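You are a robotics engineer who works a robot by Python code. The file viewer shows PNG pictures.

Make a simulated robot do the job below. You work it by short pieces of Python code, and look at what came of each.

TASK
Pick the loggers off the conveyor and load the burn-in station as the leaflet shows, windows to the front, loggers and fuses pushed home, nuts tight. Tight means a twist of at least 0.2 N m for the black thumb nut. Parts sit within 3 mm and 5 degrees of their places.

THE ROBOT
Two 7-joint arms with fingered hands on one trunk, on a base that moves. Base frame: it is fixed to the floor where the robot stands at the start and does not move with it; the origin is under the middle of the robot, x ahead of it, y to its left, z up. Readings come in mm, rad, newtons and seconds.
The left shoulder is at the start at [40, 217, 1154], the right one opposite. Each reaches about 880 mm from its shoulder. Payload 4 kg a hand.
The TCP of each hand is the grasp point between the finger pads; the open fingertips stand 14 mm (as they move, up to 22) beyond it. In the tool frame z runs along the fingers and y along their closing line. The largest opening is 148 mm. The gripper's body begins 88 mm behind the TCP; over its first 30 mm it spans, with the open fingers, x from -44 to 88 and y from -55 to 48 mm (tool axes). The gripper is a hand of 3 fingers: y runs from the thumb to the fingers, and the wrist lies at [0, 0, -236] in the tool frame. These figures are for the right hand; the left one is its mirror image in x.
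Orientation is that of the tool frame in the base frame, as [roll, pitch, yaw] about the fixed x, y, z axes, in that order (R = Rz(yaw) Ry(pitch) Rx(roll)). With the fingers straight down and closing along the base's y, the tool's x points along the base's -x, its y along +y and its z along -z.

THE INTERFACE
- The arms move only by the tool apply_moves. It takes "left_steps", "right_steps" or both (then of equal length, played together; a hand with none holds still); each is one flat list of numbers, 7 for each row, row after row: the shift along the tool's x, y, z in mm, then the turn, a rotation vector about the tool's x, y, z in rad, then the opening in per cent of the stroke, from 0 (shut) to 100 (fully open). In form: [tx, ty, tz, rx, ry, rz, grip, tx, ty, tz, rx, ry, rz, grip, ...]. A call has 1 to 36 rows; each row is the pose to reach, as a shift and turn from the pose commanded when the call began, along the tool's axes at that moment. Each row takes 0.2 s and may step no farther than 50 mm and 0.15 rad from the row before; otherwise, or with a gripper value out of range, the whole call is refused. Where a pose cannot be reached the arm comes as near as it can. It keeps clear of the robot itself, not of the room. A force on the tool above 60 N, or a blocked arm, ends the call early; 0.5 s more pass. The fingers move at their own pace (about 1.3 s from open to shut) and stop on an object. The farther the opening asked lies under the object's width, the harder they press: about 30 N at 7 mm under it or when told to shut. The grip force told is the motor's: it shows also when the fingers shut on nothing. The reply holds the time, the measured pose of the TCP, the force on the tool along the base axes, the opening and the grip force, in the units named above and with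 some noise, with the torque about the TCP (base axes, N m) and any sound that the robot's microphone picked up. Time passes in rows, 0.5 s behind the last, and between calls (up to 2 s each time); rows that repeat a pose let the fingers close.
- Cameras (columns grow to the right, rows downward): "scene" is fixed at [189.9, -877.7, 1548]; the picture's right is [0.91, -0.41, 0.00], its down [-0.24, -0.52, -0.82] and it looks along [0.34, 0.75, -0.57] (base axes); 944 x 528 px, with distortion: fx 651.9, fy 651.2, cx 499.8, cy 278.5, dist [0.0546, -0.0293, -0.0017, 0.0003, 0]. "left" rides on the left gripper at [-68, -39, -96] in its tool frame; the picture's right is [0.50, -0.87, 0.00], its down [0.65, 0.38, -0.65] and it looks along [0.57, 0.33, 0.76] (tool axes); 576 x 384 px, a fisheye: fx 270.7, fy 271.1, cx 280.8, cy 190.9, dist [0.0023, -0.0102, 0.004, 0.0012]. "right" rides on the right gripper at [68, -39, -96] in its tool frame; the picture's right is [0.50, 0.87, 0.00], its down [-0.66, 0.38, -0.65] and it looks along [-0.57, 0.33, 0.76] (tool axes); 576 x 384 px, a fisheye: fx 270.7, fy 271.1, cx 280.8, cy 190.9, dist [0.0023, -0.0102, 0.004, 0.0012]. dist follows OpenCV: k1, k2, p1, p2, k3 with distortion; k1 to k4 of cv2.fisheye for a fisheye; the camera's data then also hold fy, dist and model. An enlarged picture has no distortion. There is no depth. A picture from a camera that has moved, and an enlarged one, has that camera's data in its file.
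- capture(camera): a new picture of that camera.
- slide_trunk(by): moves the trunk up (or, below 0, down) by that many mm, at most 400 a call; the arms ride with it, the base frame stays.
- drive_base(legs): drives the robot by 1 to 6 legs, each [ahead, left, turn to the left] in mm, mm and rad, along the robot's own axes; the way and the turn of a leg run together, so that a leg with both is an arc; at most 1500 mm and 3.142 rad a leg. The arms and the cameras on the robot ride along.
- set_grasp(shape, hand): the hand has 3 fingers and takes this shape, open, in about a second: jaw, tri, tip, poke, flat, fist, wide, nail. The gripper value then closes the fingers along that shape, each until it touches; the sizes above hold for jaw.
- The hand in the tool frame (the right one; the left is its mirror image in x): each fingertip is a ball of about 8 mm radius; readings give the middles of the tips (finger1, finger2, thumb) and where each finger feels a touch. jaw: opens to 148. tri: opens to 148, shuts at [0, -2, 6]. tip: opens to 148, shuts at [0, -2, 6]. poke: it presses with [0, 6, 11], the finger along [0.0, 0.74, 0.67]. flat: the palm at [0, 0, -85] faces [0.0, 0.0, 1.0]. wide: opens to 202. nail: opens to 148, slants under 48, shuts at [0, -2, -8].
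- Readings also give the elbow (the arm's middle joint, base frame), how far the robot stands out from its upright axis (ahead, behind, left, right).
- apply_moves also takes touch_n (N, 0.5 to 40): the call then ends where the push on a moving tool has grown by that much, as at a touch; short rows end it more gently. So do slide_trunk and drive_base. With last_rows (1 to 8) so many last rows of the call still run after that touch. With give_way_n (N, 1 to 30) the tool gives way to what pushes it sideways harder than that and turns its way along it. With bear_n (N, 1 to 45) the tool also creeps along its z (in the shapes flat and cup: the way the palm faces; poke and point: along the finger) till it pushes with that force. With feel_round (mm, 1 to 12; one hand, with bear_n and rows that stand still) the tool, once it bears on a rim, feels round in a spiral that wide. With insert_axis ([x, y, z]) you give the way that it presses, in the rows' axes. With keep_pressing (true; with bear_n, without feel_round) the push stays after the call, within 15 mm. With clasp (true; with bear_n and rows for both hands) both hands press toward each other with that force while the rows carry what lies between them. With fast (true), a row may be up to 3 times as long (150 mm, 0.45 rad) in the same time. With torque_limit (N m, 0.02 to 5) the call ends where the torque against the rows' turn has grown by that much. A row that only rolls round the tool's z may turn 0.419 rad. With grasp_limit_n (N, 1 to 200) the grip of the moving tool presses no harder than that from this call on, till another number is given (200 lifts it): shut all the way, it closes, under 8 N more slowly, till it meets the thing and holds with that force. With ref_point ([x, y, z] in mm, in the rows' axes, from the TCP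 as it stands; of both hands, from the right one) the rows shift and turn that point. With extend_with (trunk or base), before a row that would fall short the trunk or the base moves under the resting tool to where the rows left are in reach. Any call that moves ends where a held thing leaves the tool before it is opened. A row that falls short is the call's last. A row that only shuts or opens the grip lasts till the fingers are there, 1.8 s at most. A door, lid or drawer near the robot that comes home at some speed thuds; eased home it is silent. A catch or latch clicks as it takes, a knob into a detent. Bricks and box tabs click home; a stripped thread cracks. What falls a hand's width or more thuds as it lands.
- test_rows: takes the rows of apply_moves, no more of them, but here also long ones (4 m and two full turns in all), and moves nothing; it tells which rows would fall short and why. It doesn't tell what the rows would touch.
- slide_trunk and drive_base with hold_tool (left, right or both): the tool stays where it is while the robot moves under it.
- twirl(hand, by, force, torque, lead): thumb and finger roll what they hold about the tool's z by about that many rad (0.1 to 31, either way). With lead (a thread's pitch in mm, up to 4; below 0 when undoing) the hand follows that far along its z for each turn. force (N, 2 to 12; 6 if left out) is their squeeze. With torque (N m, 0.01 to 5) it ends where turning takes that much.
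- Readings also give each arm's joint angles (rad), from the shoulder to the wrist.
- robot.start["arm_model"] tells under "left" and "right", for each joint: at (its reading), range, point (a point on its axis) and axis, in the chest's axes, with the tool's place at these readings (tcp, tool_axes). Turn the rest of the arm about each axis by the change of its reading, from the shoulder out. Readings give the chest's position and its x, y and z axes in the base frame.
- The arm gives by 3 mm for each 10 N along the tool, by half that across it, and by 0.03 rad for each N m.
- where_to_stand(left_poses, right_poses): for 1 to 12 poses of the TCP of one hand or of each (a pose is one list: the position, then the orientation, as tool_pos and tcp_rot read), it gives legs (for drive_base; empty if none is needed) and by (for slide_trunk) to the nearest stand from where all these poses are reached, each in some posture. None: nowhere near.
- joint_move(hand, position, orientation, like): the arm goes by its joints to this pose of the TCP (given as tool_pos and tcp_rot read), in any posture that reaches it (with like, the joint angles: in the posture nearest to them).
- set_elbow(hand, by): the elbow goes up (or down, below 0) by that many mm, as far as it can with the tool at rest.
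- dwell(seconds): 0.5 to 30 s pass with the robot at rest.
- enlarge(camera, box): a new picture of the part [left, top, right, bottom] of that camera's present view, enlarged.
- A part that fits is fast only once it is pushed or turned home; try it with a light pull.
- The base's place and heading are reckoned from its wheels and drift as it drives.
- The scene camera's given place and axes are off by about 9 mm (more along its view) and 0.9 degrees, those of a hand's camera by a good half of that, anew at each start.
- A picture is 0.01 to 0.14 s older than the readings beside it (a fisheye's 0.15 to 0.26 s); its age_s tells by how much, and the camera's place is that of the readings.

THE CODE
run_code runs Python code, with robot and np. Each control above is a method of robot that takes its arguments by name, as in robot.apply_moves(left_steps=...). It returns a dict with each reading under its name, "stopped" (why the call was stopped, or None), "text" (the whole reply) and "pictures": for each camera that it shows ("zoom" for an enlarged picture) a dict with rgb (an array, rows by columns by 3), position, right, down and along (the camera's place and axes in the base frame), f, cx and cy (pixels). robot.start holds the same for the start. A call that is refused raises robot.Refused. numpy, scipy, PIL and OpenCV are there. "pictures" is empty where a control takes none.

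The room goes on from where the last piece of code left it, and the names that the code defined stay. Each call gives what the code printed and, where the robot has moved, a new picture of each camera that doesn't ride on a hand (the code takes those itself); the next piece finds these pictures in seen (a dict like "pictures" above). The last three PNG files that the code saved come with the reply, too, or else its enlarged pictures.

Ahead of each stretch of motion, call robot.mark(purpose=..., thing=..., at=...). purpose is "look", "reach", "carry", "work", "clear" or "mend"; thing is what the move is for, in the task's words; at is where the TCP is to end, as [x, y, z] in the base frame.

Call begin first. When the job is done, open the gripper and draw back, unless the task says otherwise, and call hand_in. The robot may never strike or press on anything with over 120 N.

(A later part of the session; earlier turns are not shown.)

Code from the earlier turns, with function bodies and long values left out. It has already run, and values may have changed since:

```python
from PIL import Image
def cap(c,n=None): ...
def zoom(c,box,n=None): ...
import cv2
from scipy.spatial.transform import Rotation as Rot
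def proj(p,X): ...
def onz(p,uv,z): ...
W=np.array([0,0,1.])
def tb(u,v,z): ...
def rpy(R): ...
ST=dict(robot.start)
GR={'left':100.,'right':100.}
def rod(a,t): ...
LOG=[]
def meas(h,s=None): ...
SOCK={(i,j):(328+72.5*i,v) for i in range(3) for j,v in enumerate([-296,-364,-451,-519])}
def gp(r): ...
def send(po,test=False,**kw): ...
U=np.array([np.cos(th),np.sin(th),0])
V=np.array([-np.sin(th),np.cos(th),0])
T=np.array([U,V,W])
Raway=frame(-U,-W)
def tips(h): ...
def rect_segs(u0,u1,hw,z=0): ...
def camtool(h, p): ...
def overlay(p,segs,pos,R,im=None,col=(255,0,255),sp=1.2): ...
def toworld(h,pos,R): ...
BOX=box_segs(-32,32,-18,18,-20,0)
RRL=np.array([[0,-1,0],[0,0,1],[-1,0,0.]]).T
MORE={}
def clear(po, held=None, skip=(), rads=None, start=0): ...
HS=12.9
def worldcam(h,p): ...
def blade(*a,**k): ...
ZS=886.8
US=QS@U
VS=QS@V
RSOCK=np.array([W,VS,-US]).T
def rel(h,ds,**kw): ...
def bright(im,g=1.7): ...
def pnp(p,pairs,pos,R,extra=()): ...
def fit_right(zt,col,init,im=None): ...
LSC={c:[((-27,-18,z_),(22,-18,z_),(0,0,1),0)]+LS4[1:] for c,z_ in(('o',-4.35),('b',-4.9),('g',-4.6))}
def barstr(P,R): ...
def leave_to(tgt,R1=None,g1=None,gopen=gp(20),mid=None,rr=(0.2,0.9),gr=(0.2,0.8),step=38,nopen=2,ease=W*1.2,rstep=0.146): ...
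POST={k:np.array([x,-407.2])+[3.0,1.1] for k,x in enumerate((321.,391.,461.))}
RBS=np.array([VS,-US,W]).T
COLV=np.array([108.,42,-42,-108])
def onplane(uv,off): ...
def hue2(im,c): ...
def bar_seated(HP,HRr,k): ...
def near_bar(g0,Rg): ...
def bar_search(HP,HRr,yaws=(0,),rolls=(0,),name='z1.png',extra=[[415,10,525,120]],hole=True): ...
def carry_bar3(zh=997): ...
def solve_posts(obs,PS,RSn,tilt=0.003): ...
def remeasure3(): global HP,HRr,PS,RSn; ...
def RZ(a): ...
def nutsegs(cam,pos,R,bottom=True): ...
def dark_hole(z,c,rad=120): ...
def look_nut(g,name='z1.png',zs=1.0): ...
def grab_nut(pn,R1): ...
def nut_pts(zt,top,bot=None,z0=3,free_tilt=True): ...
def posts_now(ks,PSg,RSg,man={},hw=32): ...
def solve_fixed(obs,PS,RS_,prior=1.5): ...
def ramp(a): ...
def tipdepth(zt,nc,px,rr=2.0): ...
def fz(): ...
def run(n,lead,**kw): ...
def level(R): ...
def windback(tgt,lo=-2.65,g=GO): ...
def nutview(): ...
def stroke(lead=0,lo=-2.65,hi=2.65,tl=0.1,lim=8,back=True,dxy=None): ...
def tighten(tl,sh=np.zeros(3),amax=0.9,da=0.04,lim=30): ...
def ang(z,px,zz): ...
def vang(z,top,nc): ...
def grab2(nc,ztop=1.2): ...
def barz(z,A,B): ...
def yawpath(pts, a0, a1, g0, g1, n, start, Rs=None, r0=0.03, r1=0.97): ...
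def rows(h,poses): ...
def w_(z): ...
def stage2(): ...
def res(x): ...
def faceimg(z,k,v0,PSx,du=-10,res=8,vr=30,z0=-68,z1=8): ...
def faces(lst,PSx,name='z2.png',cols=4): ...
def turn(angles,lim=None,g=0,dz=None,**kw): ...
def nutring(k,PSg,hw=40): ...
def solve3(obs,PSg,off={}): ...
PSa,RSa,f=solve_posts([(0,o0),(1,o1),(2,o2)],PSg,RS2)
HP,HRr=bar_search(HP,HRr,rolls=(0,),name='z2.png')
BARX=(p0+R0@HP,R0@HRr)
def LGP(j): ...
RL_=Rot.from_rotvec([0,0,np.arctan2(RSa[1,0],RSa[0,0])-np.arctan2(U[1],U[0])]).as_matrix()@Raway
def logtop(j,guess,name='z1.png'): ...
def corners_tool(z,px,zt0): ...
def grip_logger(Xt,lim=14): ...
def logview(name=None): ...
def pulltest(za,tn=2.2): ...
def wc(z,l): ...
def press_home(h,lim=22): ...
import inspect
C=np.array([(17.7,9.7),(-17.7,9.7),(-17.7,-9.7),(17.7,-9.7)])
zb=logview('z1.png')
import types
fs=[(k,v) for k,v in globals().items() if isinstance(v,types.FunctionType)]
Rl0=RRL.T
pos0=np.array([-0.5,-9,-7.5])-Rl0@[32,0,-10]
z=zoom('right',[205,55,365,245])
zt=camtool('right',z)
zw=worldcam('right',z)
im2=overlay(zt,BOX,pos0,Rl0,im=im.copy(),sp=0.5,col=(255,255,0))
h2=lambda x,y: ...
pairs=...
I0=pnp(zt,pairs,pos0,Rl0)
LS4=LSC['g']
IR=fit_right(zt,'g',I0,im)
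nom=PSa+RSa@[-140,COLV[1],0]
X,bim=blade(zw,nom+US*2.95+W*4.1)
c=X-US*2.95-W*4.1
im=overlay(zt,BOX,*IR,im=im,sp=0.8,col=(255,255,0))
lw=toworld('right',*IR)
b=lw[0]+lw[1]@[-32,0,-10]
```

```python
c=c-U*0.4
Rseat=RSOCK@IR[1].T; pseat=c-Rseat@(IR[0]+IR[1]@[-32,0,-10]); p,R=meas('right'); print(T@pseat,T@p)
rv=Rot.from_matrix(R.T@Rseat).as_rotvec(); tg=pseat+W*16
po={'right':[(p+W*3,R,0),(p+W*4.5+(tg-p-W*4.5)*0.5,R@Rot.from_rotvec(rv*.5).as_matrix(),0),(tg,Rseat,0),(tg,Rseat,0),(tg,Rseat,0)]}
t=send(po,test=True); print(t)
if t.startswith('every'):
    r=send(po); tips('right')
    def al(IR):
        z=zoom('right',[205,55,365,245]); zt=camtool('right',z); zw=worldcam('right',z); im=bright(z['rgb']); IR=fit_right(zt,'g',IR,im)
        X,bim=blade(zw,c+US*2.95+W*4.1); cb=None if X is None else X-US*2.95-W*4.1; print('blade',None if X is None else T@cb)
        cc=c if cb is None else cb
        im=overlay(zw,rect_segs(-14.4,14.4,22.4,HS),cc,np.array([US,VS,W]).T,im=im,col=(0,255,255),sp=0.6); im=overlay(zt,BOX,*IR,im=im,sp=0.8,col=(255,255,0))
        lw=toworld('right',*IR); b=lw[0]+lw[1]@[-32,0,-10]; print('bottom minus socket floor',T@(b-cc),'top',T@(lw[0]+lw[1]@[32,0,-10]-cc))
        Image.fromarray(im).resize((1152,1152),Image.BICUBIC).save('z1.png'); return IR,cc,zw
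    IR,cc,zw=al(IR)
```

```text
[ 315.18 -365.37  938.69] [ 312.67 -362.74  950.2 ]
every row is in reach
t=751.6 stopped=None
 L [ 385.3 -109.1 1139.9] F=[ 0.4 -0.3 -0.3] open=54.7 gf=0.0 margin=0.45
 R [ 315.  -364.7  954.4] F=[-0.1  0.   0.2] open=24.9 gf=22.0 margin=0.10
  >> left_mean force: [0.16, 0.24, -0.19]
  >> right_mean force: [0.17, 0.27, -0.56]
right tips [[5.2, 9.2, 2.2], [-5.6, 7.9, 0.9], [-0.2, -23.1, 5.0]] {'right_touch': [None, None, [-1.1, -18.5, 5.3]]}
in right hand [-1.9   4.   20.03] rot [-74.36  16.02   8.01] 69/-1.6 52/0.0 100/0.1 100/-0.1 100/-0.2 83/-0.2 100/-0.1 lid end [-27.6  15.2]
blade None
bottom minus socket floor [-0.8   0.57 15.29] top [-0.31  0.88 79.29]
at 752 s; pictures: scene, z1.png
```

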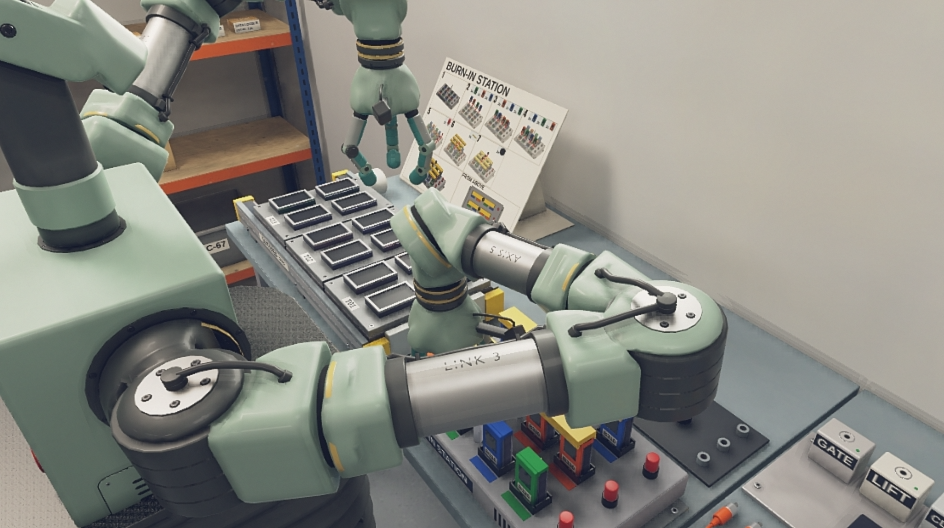

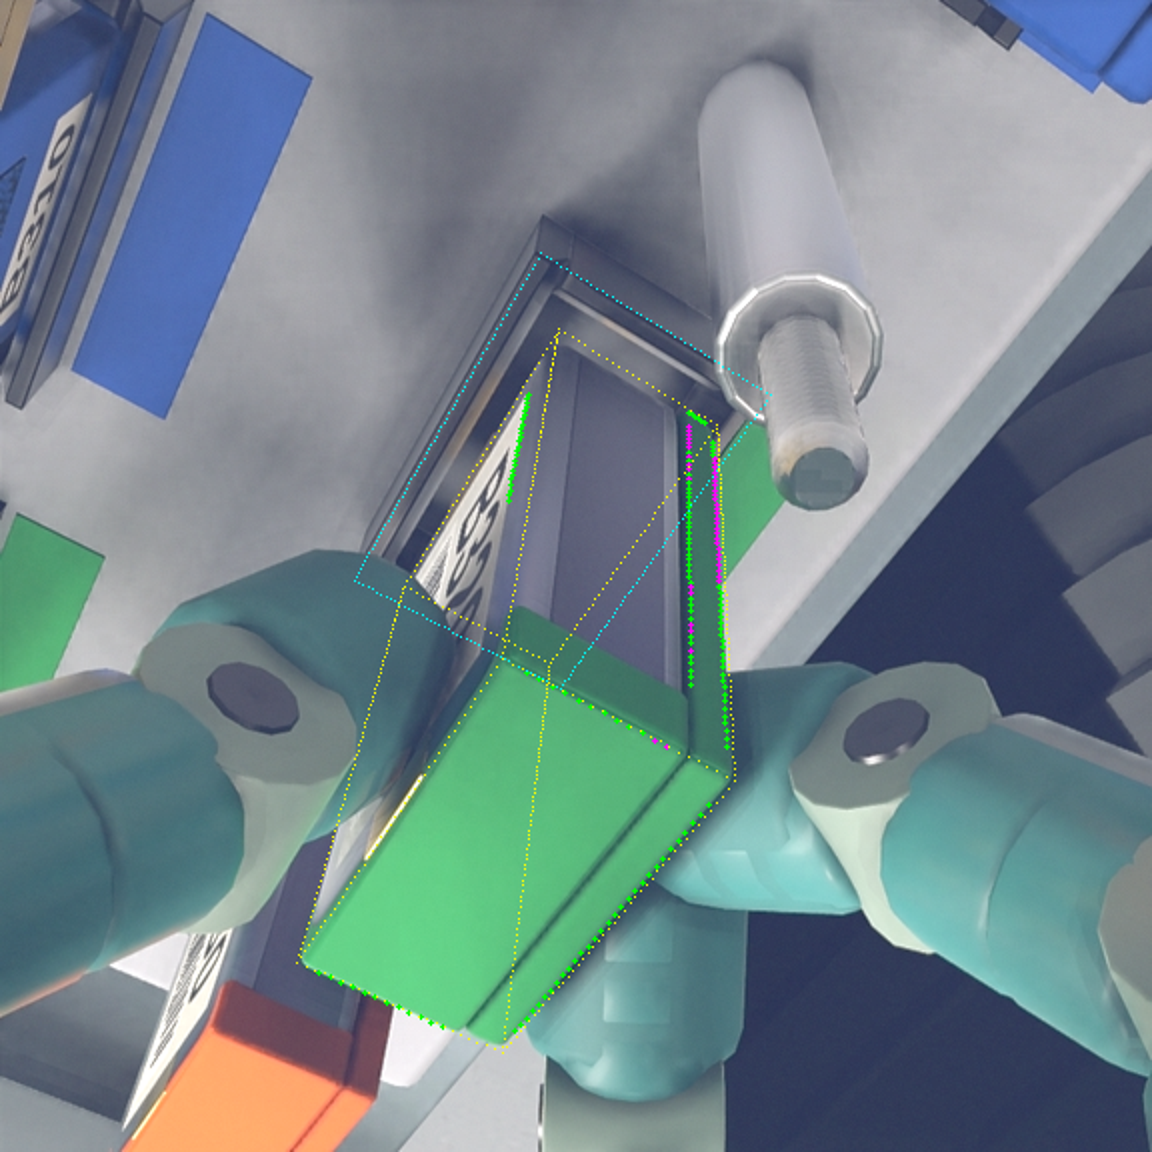

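```python
s=U*0.5-V*0.5; p0=meas('right')[0]; zs=p0[2]-15.3
r=rel('right',[(s-W*x,0) for x in(2,5,8,10.5)],touch_n=7)
d=meas('right')[0][2]-zs; print('over seat',d)
if d<7.5 and not r['stopped']:
    r=rel('right',[(-W*h_*(d+8.5)/13,0) for h_ in(2.5,5,7.5,10,12,13)],touch_n=26); tips('right'); print(ST['right_ft_torque'])
zb=logview('z1.png')
```

```text
t=753.1 stopped=None
 L [ 385.3 -109.1 1139.8] F=[ 0.4 -0.5  0. ] open=54.7 gf=0.1 margin=0.45
 R [ 314.1 -366.2  942.5] F=[ 1.3  0.7 -0.6] open=24.9 gf=22.1 margin=0.09
over seat 3.3999999999999773
t=754.6 stopped=None
 L [ 384.3 -109.3 1140.5] F=[ 0.5 -0.4  1. ] open=54.7 gf=0.1 margin=0.45
 R [ 313.7 -364.6  936.3] F=[-0.1  0.3 13. ] open=25.1 gf=22.1 margin=0.09
  >> heard: snap
right tips [[5.2, 9.2, 2.2], [-5.6, 7.9, 0.9], [-0.2, -23.1, 5.0]] {'right_touch': [None, None, [0.0, -17.8, 5.2]]}
[0.0, -0.01, -0.01]
at 755 s; pictures: scene, z1.png
```

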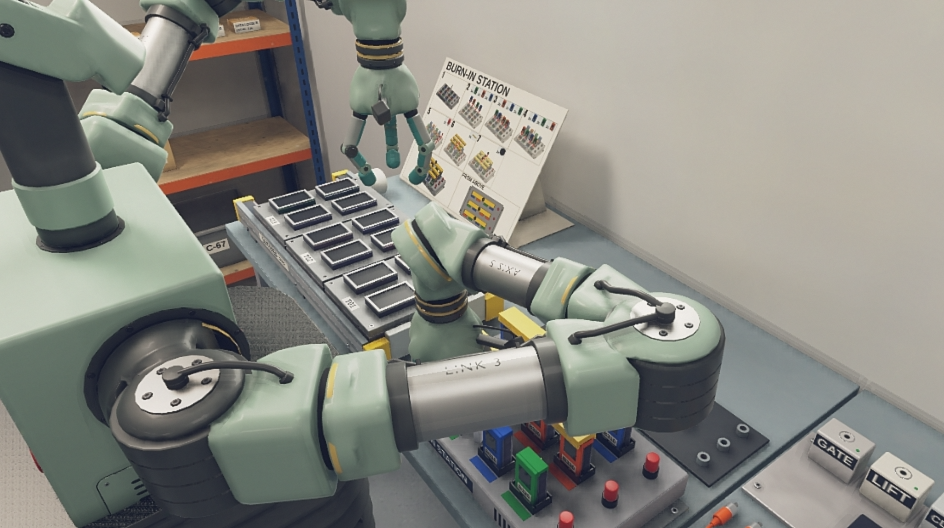

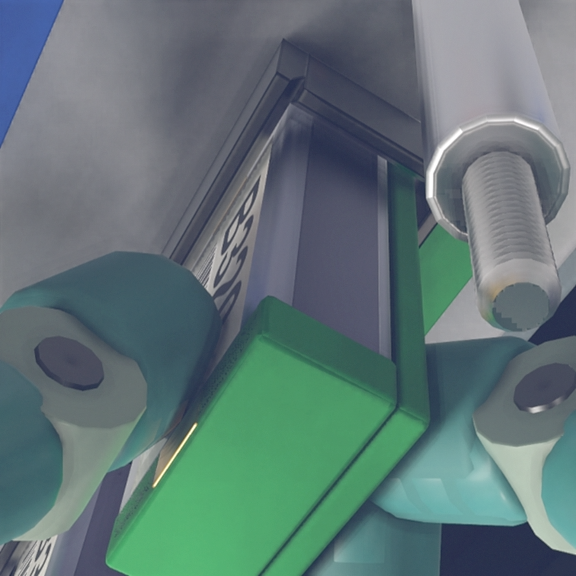

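```python
r=rel('right',[(W*3,0),(W*5.5,0),(W*6.5,0),(W*6.5,0)]); print(ST['right_ft_torque'])
```

```text
t=755.4 stopped=None
 L [ 384.5 -109.2 1140.3] F=[-0.3  0.1 -0.2] open=54.7 gf=0.0 margin=0.45
 R [ 314.  -364.7  936.6] F=[-0.4  1.5  1.4] open=25.1 gf=21.5 margin=0.09
[-0.03, -0.01, 0.05]
at 755 s; pictures: scene
```

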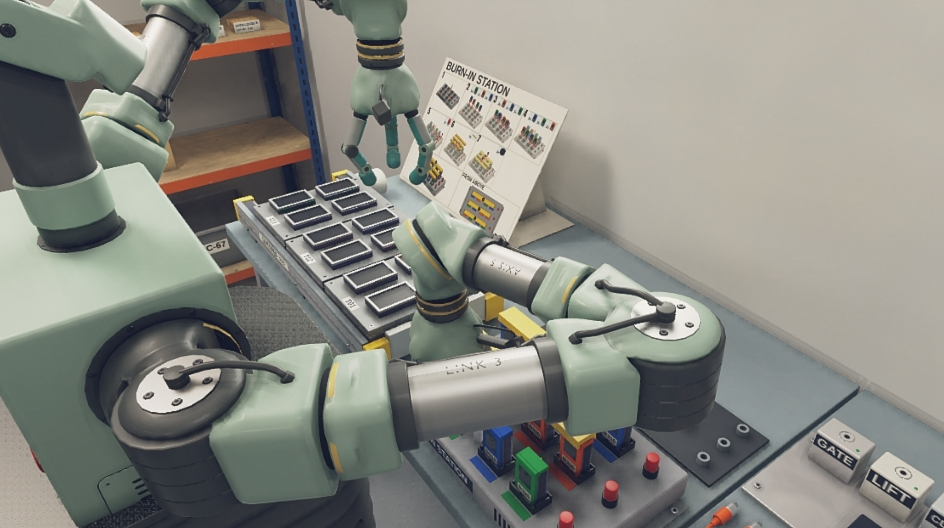

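```python
hov=LGP(2)-RL_@np.array([0,-9,0])+W*25
q=T@meas('right')[0]; qh=T@hov; print(q,qh)
po=leave_to(hov,RL_,gp(31),gopen=gp(31),mid=[tb(q[0],q[1],975),tb(q[0],q[1]-12,993),tb(qh[0],qh[1]+8,993),hov],ease=W*0,nopen=2,rr=(0.15,0.7))
po['right'].append(po['right'][-1])
t=send(po,test=True); print(t)
if t.startswith('every'):
    robot.mark(purpose='mend',thing='blue logger, front row (light pull check)',at=list(hov))
    r=send(po)
    cap('right'); z=camtool('right',zoom('right',[215,85,345,215])); im=bright(z['rgb'],1.4).copy()
    p,R=meas('right'); Xt0=R.T@(LGP(2)-p); print(Xt0)
    px=proj(z,np.c_[C+Xt0[:2],np.full(4,Xt0[2])]); print(px)
    for x,y in px: cv2.circle(im,(int(x),int(y)),3,(255,0,255),-1)
    Image.fromarray(im).save('z1.png')
```

```text
[ 314.   -364.65  936.6 ] [ 314.13 -448.56  974.8 ]
[(314, -365, 937), (314, -365, 937), (314, -365, 954), (314, -373, 986), (314, -406, 993), (314, -439, 986), (314, -449, 975)]
every row is in reach
t=758.2 stopped=None
 L [ 384.8 -109.7 1140.3] F=[0.  0.6 1.2] open=54.7 gf=0.1 margin=0.45
 R [ 316.7 -446.1  977.3] F=[-0.3 -0.3 -0.6] open=47.3 gf=0.0 margin=0.10
[ 2.58 -6.29 27.53]
[[432.23 206.77]
 [291.4  404.02]
 [168.22 348.38]
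 [297.19 133.28]]
at 758 s; pictures: scene, z1.png
```

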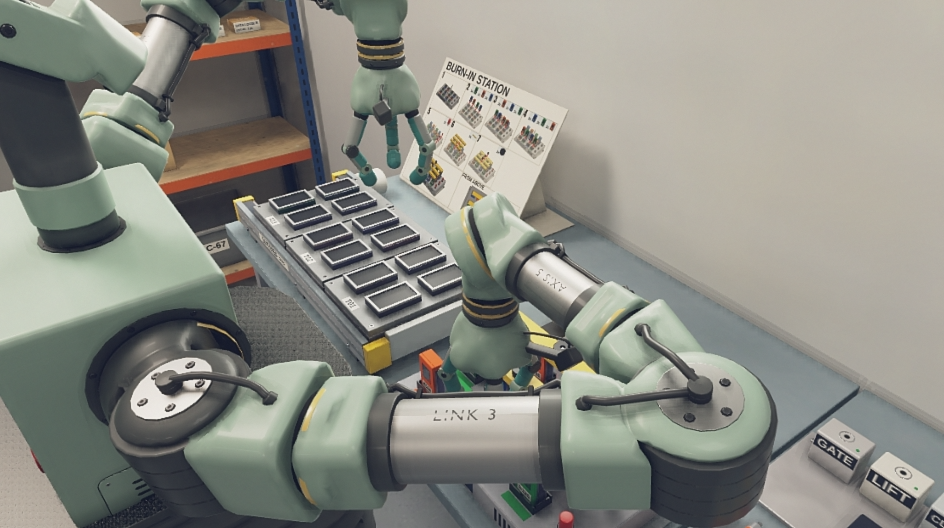

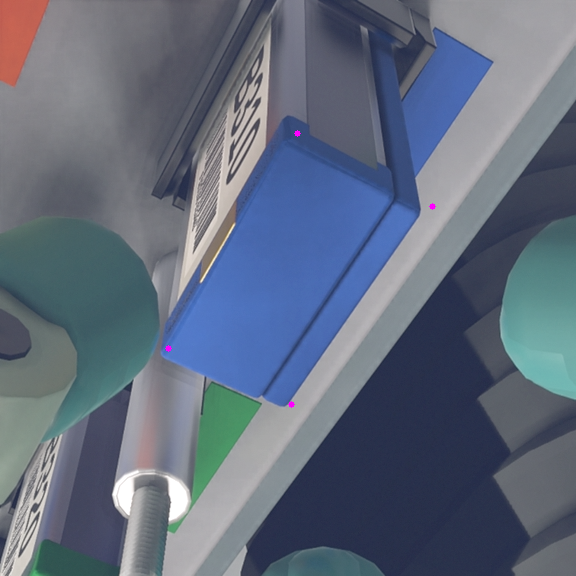

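```python
Xt=corners_tool(z,[(420,212),(283,407),(160,353),(285,137)],27.5)
p,R=meas('right'); d=R@(Xt-np.array([0,-7.5,-7.0])); lat=d-W*(d@W); dz=d@W; g=gp(31)
po={'right':[(p+lat*a+W*dz*b,R,g+(gp(28)-g)*b) for a,b in((.6,.12),(1,.4),(1,.72),(1,.93),(1,1),(1,1))]}
r=send(po); tips('right')
cap('right'); z=camtool('right',zoom('right',[215,100,345,260])); im=bright(z['rgb'],1.4).copy()
px=proj(z,np.c_[C+[0,-7.5],np.full(4,-6.7)]); print(px)
for x,y in px: cv2.circle(im,(int(x),int(y)),2,(255,0,255),-1)
Image.fromarray(im).save('z1.png')
```

```text
top in tool [ 1.27 -7.08 27.48] yaw -0.31447447206351326 [ 0.2 -0.7 -0.1  0.1 -0.2 -0.2  0.   0.7 -0. ]
t=759.6 stopped=None
 L [ 384.1 -109.6 1140.7] F=[ 0.3  0.4 -0.6] open=54.7 gf=0.0 margin=0.45
 R [ 314.4 -449.8  942.8] F=[ 0.8  0.1 -0.8] open=39.6 gf=0.1 margin=0.08
right tips [[24.2, 14.2, 5.7], [-24.4, 13.7, 6.9], [0.4, -28.0, 6.1]] {'right_touch': [None, None, [-0.1, -18.1, 5.4]]}
[[415.84 253.31]
 [275.81 426.27]
 [152.7  378.59]
 [278.09 186.57]]
at 760 s; pictures: scene, z1.png
```

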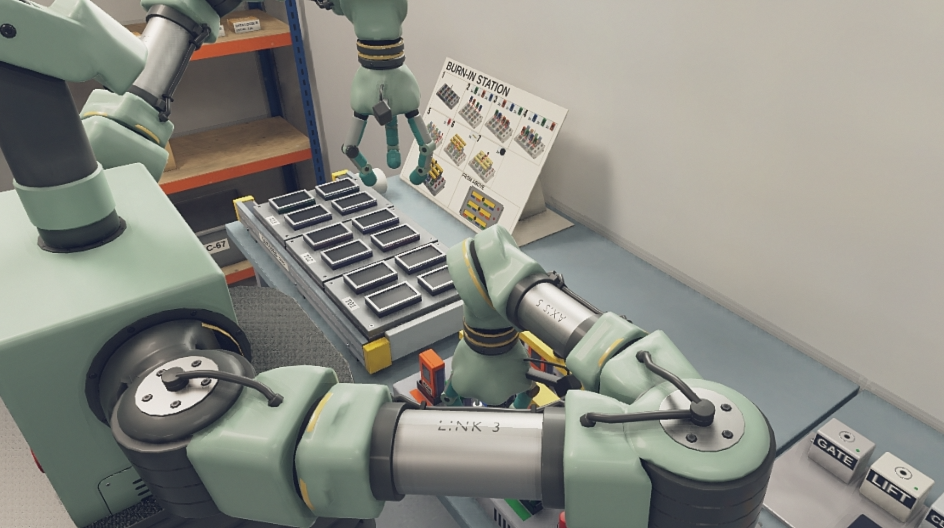

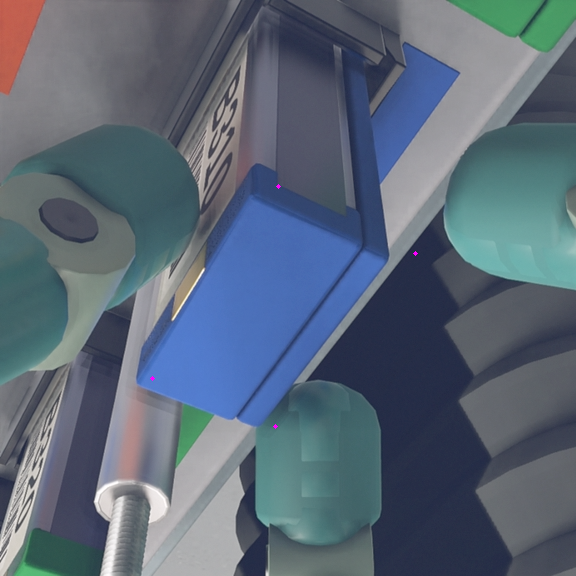

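```python
Xt=corners_tool(z,[(388,258),(253,426),(137,383),(252,192)],-7)
p,R=meas('right'); d=R@(Xt-np.array([0,-7.7,Xt[2]])); print(T@d)
r=send({'right':[(p+d,R,GR['right'])]*2+[(p+d,R,0)]*3},grasp_limit_n=7); tips('right'); za=logview('z1.png')
```

```text
top in tool [-2.97 -9.31 -5.69] yaw -0.29919993773976605 [ 0.4 -0.2  1.5  0.9 -1.7 -0.8 -0.2  0.4  1.3]
[1.62 2.96 0.02]
t=761.8 stopped=None
 L [ 384.3 -109.5 1140.6] F=[0.1 1.  0.3] open=54.7 gf=0.0 margin=0.45
 R [ 315.7 -449.7  941.7] F=[-0.1  0.7  0.8] open=20.8 gf=7.3 margin=0.09
  >> left_mean force: [0.12, -0.21, -0.08]
  >> right_mean force: [-0.15, 0.03, 0.12]
  >> heard: pop
right tips [[9.4, 6.1, 4.6], [-5.8, 5.8, 6.5], [-0.7, -25.3, 6.2]] {'right_touch': [[10.7, -0.3, 4.2], [-6.0, 2.1, 6.0], [0.0, -19.7, 5.4]]}
at 762 s; pictures: scene, z1.png
```

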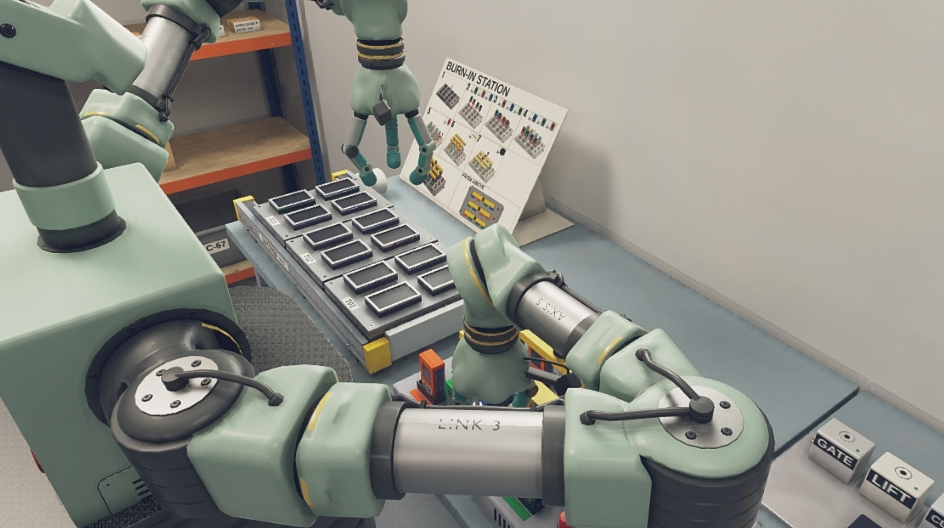

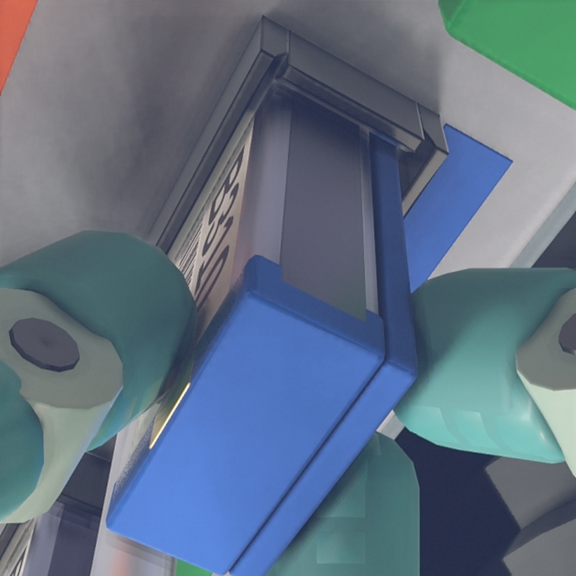

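```python
for l in LOG:
    if 44<l['time_s']<53:
        p,R=meas('right',l); print(round(l['time_s'],1),np.round(T@p,1),np.round(T@np.array(l['right_ft_force']),1),l['right_opening'],l['right_gripper_force'],[s for s in l['text'].split('\n') if 'heard' in s])
def al(IR,col,c):
    global LS4
    LS4=LSC[col]
    z=zoom('right',[205,55,365,245]); zt=camtool('right',z); zw=worldcam('right',z); im=bright(z['rgb']); IR=fit_right(zt,col,IR,im)
    im=overlay(zw,rect_segs(-14.4,14.4,22.4,HS),c,np.array([US,VS,W]).T,im=im,col=(0,255,255),sp=0.6); im=overlay(zt,BOX,*IR,im=im,sp=0.8,col=(255,255,0))
    lw=toworld('right',*IR); b=lw[0]+lw[1]@[-32,0,-10]; print('bottom minus socket floor',T@(b-c),'top',T@(lw[0]+lw[1]@[32,0,-10]-c))
    Image.fromarray(im).resize((1152,1152),Image.BICUBIC).save('z1.png'); return IR,zw
c=PSa+RSa@[-140,COLV[2],0]; c[2]=ZS
IR,zw=al((np.array([-0.5,-10,-7])-Rl0@[32,0,-10],Rl0),'b',c)
```

```text
45.1 [ 455.3 -364.1  948.9] [-1.8  0.8  0. ] 23.8 22.5 []
46.8 [ 454.5 -363.4  942.7] [-3.3 -1.5 13.8] 24.5 22.0 ['heard: snap']
47.9 [ 455.5 -363.1  947.7] [-1.2 -0.  -0.8] 23.5 21.7 ['heard: pop']
50.5 [ 455.1 -363.7  942.8] [-3.7 -1.2 15.7] 24.0 21.8 ['heard: snap']
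51.6 [ 455.1 -363.8  944.3] [-1.1 -0.6 -0.4] 24.1 21.8 []
52.5 [ 454.9 -363.8  944.4] [-0.5 -0.3 -1. ] 24.1 22.0 []
in right hand [-0.56  1.85 25.08] rot [-39.92   7.99 -26.72] 81/0.1 58/0.5 100/0.2 100/-0.1 100/0.1 100/-0.1 lid end [-17.6   9.2]
bottom minus socket floor [-0.2  -0.43 -2.5 ] top [ 1.92 -0.15 61.46]
at 762 s; pictures: z1.png
```

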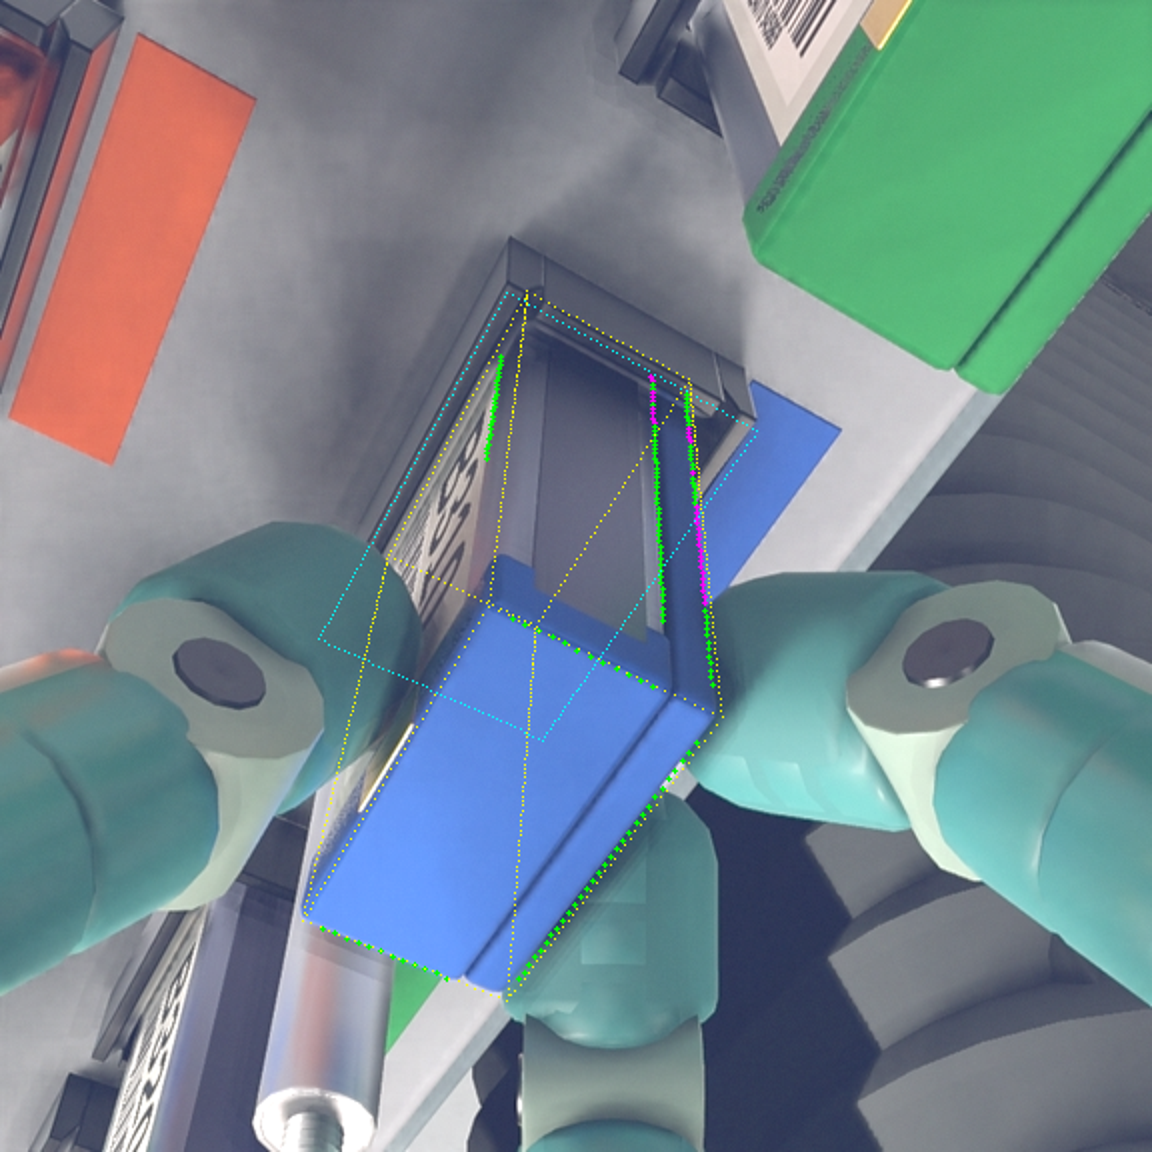

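```python
z0=meas('right')[0][2]; s=-U*1.3
r=rel('right',[(s*0.6,0),(s+W*1.5,0),(s+W*3.5,0),(s+W*5.3,0)],grasp_limit_n=22); tips('right'); h=meas('right')[0][2]-z0; print(h)
IR,zw=al(IR,'b',c)
```

```text
t=762.9 stopped=None
 L [ 384.4 -109.5 1140.7] F=[-0.3 -0.4 -0.1] open=54.7 gf=0.1 margin=0.45
 R [ 314.7 -450.   945. ] F=[ 1.9  1.  -1. ] open=21.2 gf=21.7 margin=0.08
right tips [[6.8, 6.2, 2.7], [-3.3, 6.5, 5.2], [-0.3, -24.3, 5.0]] {'right_touch': [[5.4, 2.2, 3.9], [-2.3, 2.1, 4.1], [-0.1, -20.0, 4.8]]}
3.2999999999999545
in right hand [-0.94  1.76 23.75] rot [-16.23 -21.19 -38.29] 85/0.1 43/0.5 100/0.1 96/-0.0 100/0.1 100/-0.0 lid end [-21.6   7.8]
bottom minus socket floor [-0.25  0.69  2.38] top [ 0.26 -0.9  66.36]
at 763 s; pictures: scene, z1.png
```

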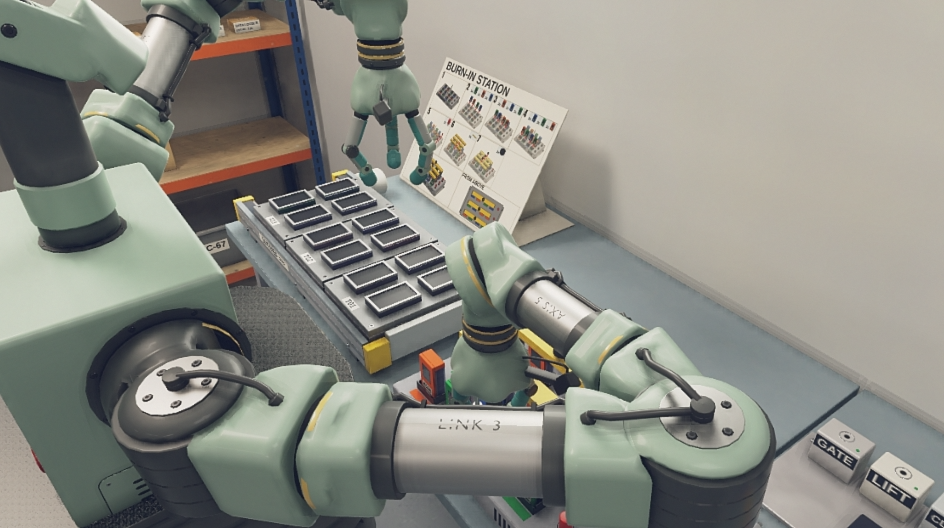

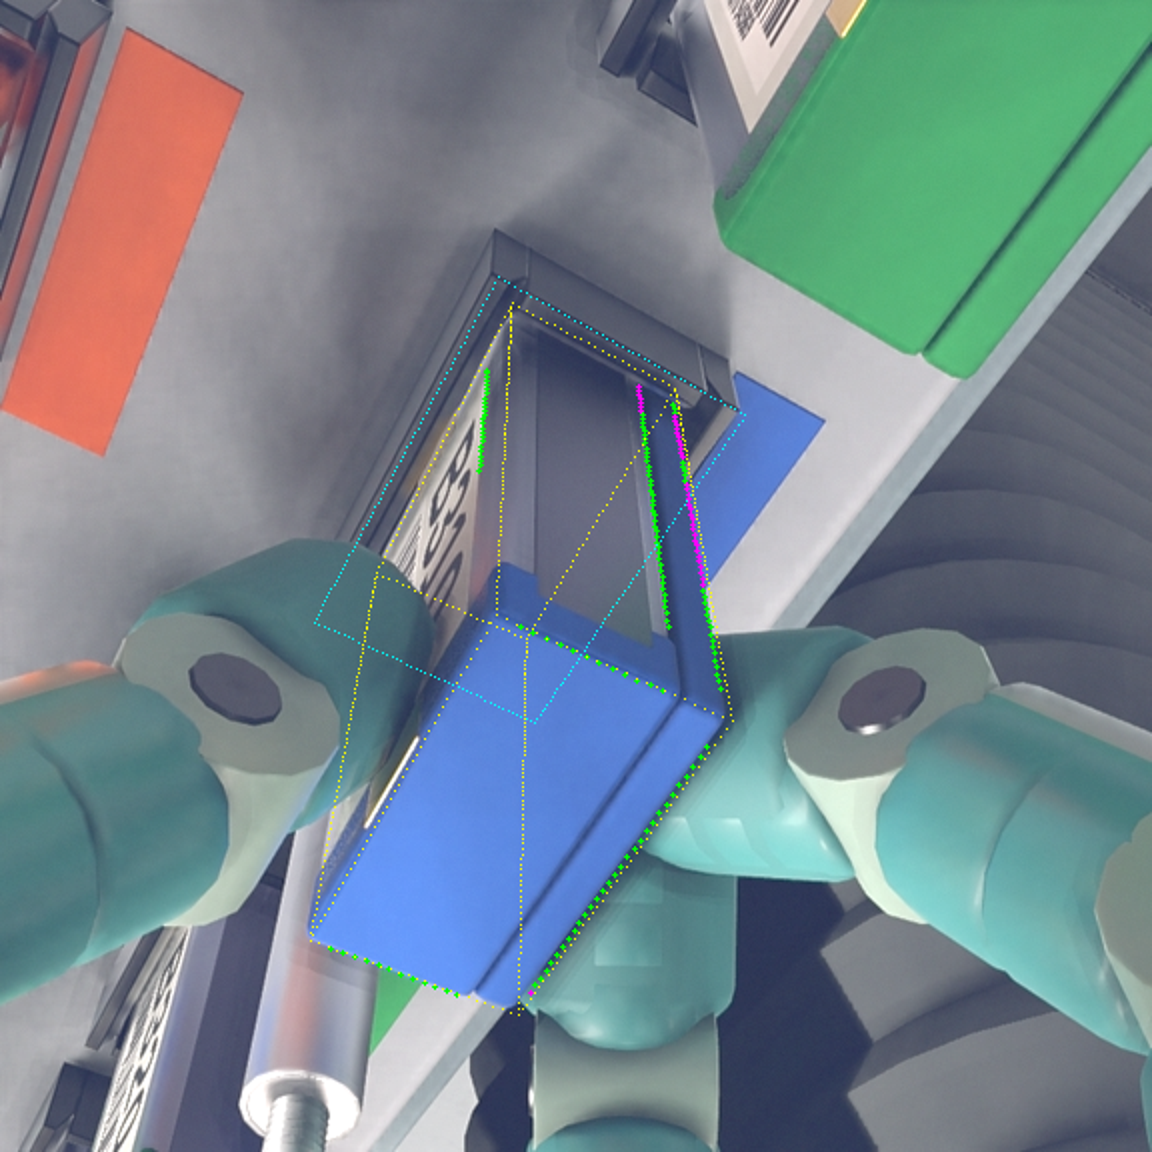

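```python
p,R=meas('right'); R1=R@rod([0,0,1],0.028); s=V*0.8; h=4.5
r=send({'right':[(p+s+W*0.8,R1,0)]+[(p+s-W*x,R1,0) for x in(h*.45,h,h+2.2,h+4.4,h+6.2,h+7.5)]},touch_n=22); tips('right'); print(ST['right_ft_torque'])
IR,zw=al(IR,'b',c)
```

```text
t=764.6 stopped=None
 L [ 383.8 -109.  1140.8] F=[ 0.  -0.3  0. ] open=54.7 gf=0.1 margin=0.45
 R [ 314.7 -447.   938.8] F=[ 0.5  0.4 10.6] open=21.4 gf=21.7 margin=0.08
  >> heard: snap
right tips [[7.3, 5.6, 3.3], [-4.1, 5.1, 4.4], [-0.3, -24.3, 5.0]] {'right_touch': [[4.8, 1.7, 5.0], [-1.9, 2.3, 4.5], [0.2, -19.8, 5.3]]}
[-0.03, -0.14, 0.0]
in right hand [-0.43  1.44 23.17] rot [-11.66  -1.95 -48.13] 100/0.2 49/0.5 100/0.1 100/-0.1 95/0.1 100/-0.1 lid end [-18.4  10.8]
bottom minus socket floor [ 0.49  2.34 -3.18] top [ 0.42  2.17 60.82]
at 765 s; pictures: scene, z1.png
```

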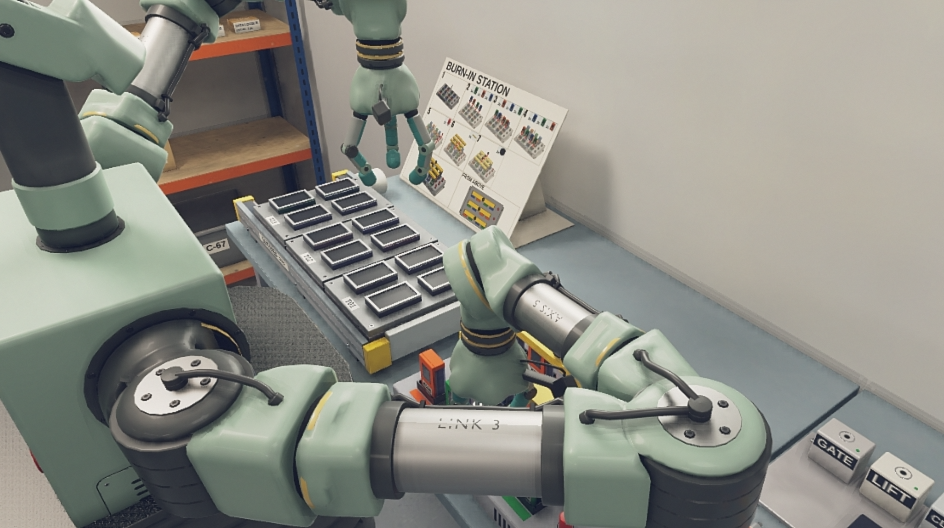

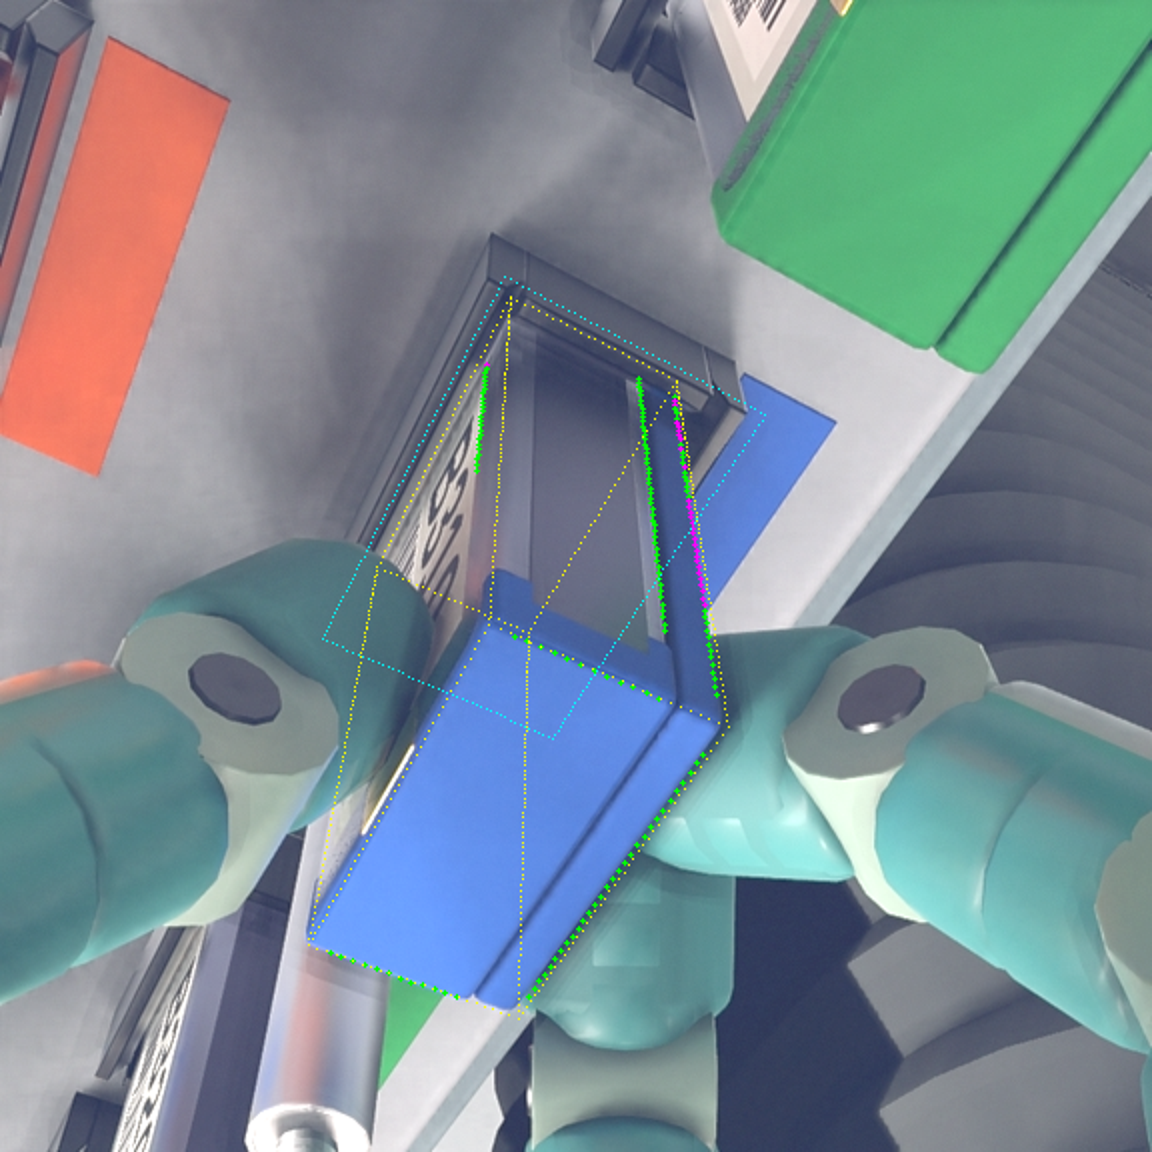

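```python
r=rel('right',[(W*2.5,0),(W*4.6,0),(W*5.6,0),(W*5.6,0)]); print(ST['right_ft_torque'])
for l in LOG:
    tq=l['right_ft_torque'][2]
    if 480<l['time_s']<660 and (abs(tq)>0.06 or l['stopped']):
        p,R=meas('right',l); print(round(l['time_s'],1),np.round(T@p,1),'yaw %.3f'%l['right_tcp_rot'][2],'q7',l['right_joint angles'][6],'F',np.round(T@np.array(l['right_ft_force']),1),'T',l['right_ft_torque'],l['right_opening'],l['right_gripper_force'],[s for s in l['text'].split('\n') if 'heard' in s or 'mean' in s and 'right' in s],(l['stopped'] or '')[:90])
```

```text
t=765.7 stopped=None
 L [ 384.2 -109.2 1140.7] F=[ 0.6  0.2 -0.5] open=54.7 gf=0.0 margin=0.45
 R [ 314.5 -446.9  939.1] F=[0.8 1.  0.7] open=21.8 gf=22.0 margin=0.08
[0.02, -0.08, 0.01]
504.4 [ 461.5 -408.   972.6] yaw 2.789 q7 2.63 F [-5.5 -2.6  1.1] T [-0.09, 0.09, 0.15] 19.7 7.4 [] stopped in row 30 (right hand): the torque grew by the amount asked; the commanded pose is
513.0 [ 461.2 -406.3  973.8] yaw -1.926 q7 1.176 F [-4.3 -2.1  1. ] T [0.0, 0.04, 0.07] 22.4 8.0 [] stopped in row 14 (right hand): the torque grew by the amount asked; the commanded pose is
515.8 [ 461.8 -405.9  973.1] yaw -2.075 q7 1.318 F [-2.5  0.7  0. ] T [-0.01, 0.01, 0.29] 22.4 29.5 [] stopped in row 8 (right hand): the torque grew by the amount asked; the commanded pose is 
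531.6 [ 391.1 -404.8  982.4] yaw 1.917 q7 -2.379 F [0.6 0.2 1.6] T [-0.03, 0.0, -0.03] 23.6 12.1 [] stopped in row 5 (right hand): the force on the tool changed by as much as was asked; the 
534.1 [ 393.4 -406.5  975.4] yaw 1.917 q7 -2.37 F [ 0.3 -2.2  1.4] T [-0.04, 0.03, 0.0] 23.8 11.3 [] stopped in row 8 (right hand): the force on the tool changed by as much as was asked; the 
571.4 [ 390.8 -406.7  975.4] yaw -2.943 q7 2.29 F [-3.2 -1.1  0.5] T [0.02, -0.01, 0.14] 21.0 9.6 [] stopped in row 32 (right hand): the torque grew by the amount asked; the commanded pose is
573.5 [ 390.6 -408.3  973.6] yaw -3.040 q7 2.377 F [-2.4 -1.7  0.1] T [0.02, -0.05, 0.3] 21.7 30.4 [] stopped in row 7 (right hand): the torque grew by the amount asked; the commanded pose is 
592.0 [ 322.3 -405.1  975.9] yaw 2.448 q7 -2.669 F [0.4 1.  0.4] T [0.02, 0.01, -0.03] 21.6 12.3 [] stopped in row 9 (right hand): the force on the tool changed by as much as was asked; the 
628.8 [ 322.1 -409.6  974.8] yaw -2.353 q7 1.943 F [-2.  -3.8 -0.1] T [0.02, 0.0, 0.05] 21.8 10.2 [] stopped in row 31 (right hand): the torque grew by the amount asked; the commanded pose is
632.9 [ 321.3 -408.1  973.6] yaw -2.681 q7 2.238 F [-1.5 -4.5  0.7] T [0.06, 0.01, 0.31] 22.7 29.7 ['heard: pop'] stopped in row 13 (right hand): the torque grew by the amount asked; the commanded pose is
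633.6 [ 321.  -408.3  973.6] yaw -2.677 q7 2.234 F [-3.2 -4.1  0.8] T [0.06, -0.03, 0.34] 22.9 30.2 ['right_mean force: [-1.27, -3.6, 0.63]', 'heard: pop'] 
639.4 [ 323.7 -406.1  974.2] yaw -2.969 q7 2.492 F [ 0.  -1.3  0.2] T [-0.01, 0.02, -0.19] 25.3 29.9 [] 
648.1 [ 323.  -406.5  975.9] yaw 2.185 q7 -2.407 F [-0.  -0.1 -0.3] T [0.01, 0.01, 0.02] 30.8 0.1 [] stopped in row 4 (right hand): the held thing left the tool; the commanded pose is now the
at 766 s; pictures: scene
```

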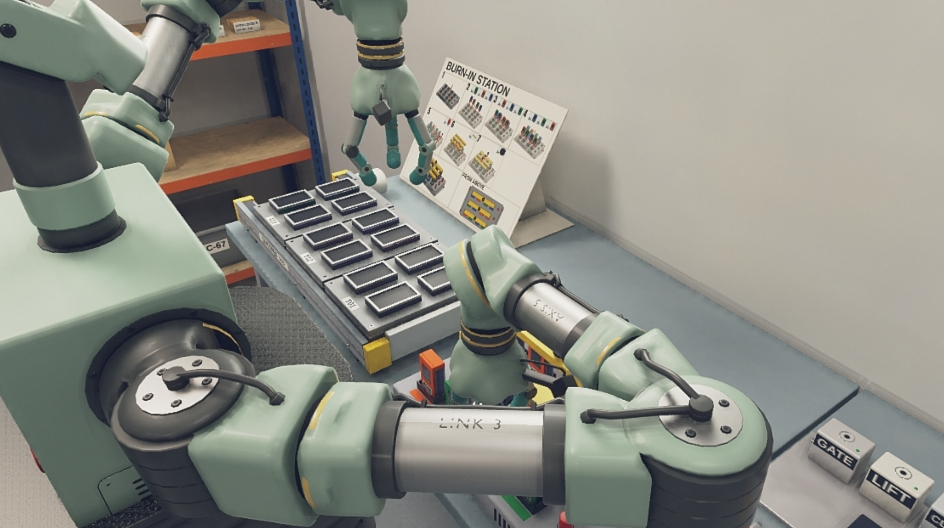

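```python
print(barstr(*BARX)); print('RBS',barstr(BARX[0],RBS)); print(HP,HRr); print(MORE.keys(),POST)
for l in LOG:
    if 700<l['time_s']<717: p,R=meas('right',l); print(round(l['time_s'],1),np.round(T@p,1),l['right_tcp_rot'],l['right_fingertips'],l['right_opening'])
print(rpy(Raway),rpy(RL_))
Rg=Raway; gb=BARX[0]-Rg@np.array([0,-7.5,-3]); hov=gb+W*28; print(T@gb)
q=T@meas('right')[0]; qh=T@hov
po=leave_to(hov,Rg,gp(36),gopen=gp(31),mid=[tb(q[0],q[1],980),tb(q[0]+25,q[1],1003),tb(420,-425,1008),tb(540,-385,1000),tb(qh[0],qh[1],950),hov],ease=W*0,nopen=2,step=44)
po['right'].append(po['right'][-1])
print(send(po,test=True)); clear(po,start=4,skip=('station',))
```

```text
uvz [ 605.8 -365.1  871.5] yaw 1.22 pitch(+V up) 0.22 roll(top to +U) 1.14
RBS uvz [ 605.8 -365.1  871.5] yaw 0.29 pitch(+V up) 0.00 roll(top to +U) 0.00
[  4.69 -10.25  -1.5 ] [[-1.    0.02  0.02]
 [ 0.02  1.   -0.06]
 [-0.02 -0.06 -1.  ]]
dict_keys(['hf0', 'hf1', 'hf2', 'sb2', 'sb1', 'pn2', 'pn1', 'nut1', 'bar0']) {0: array([ 322.56, -405.89]), 1: array([ 392.55, -405.44]), 2: array([ 462.55, -404.99])}
706.0 [ 317.  -403.   956.6] [3.141, -0.007, -1.36] [[17.9, 12.6, 4.5], [-14.9, 12.7, 5.3], [-0.1, -28.2, 4.5]] 36.7
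708.3 [ 316.3 -402.8  986.4] [3.141, -0.007, -1.36] [[17.4, 11.6, 4.3], [-14.2, 10.9, 4.8], [0.3, -29.2, 5.9]] 35.9
711.5 [ 592.6 -359.3  876.8] [-3.104, -0.016, -1.36] [[16.4, 10.6, 3.2], [-13.7, 10.2, 4.5], [0.1, -30.3, 6.1]] 35.6
713.2 [ 595.6 -360.5  869.5] [-3.102, -0.016, -1.361] [[16.4, 10.6, 3.2], [-13.7, 10.2, 4.5], [0.1, -30.3, 6.1]] 35.6
716.4 [ 308.7 -297.4  975.4] [-3.138, -0.004, -1.36] [[25.9, 15.6, 6.5], [-27.0, 16.1, 6.4], [0.0, -30.9, 6.0]] 46.4
716.9 [ 308.9 -297.4  975.5] [-3.138, -0.002, -1.36] [[25.9, 15.6, 6.5], [-27.0, 16.1, 6.4], [0.0, -30.9, 6.0]] 46.4
[3.141592653589793, 0.0, -1.3629276128823722] [3.141592653589793, 0.0, -1.3599549423424584]
[ 598.32 -365.12  868.48]
[(315, -447, 939), (315, -447, 939), (315, -447, 951), (319, -447, 977), (349, -444, 1001), (390, -433, 1006), (431, -421, 1006), (471, -408, 1005), (511, -395, 1000), (550, -382, 988), (581, -371, 962), (595, -366, 930), (598, -365, 908), (598, -365, 896)]
every row is in reach
clearance [(2.1, 'r:post0', 4), (14.0, 'r:bar0', 14), (16.9, 'r:pn2', 8), (17.1, 'r:post1', 6), (17.5, 'r:pn1', 6)] rows 15
at 766 s; pictures: scene
```

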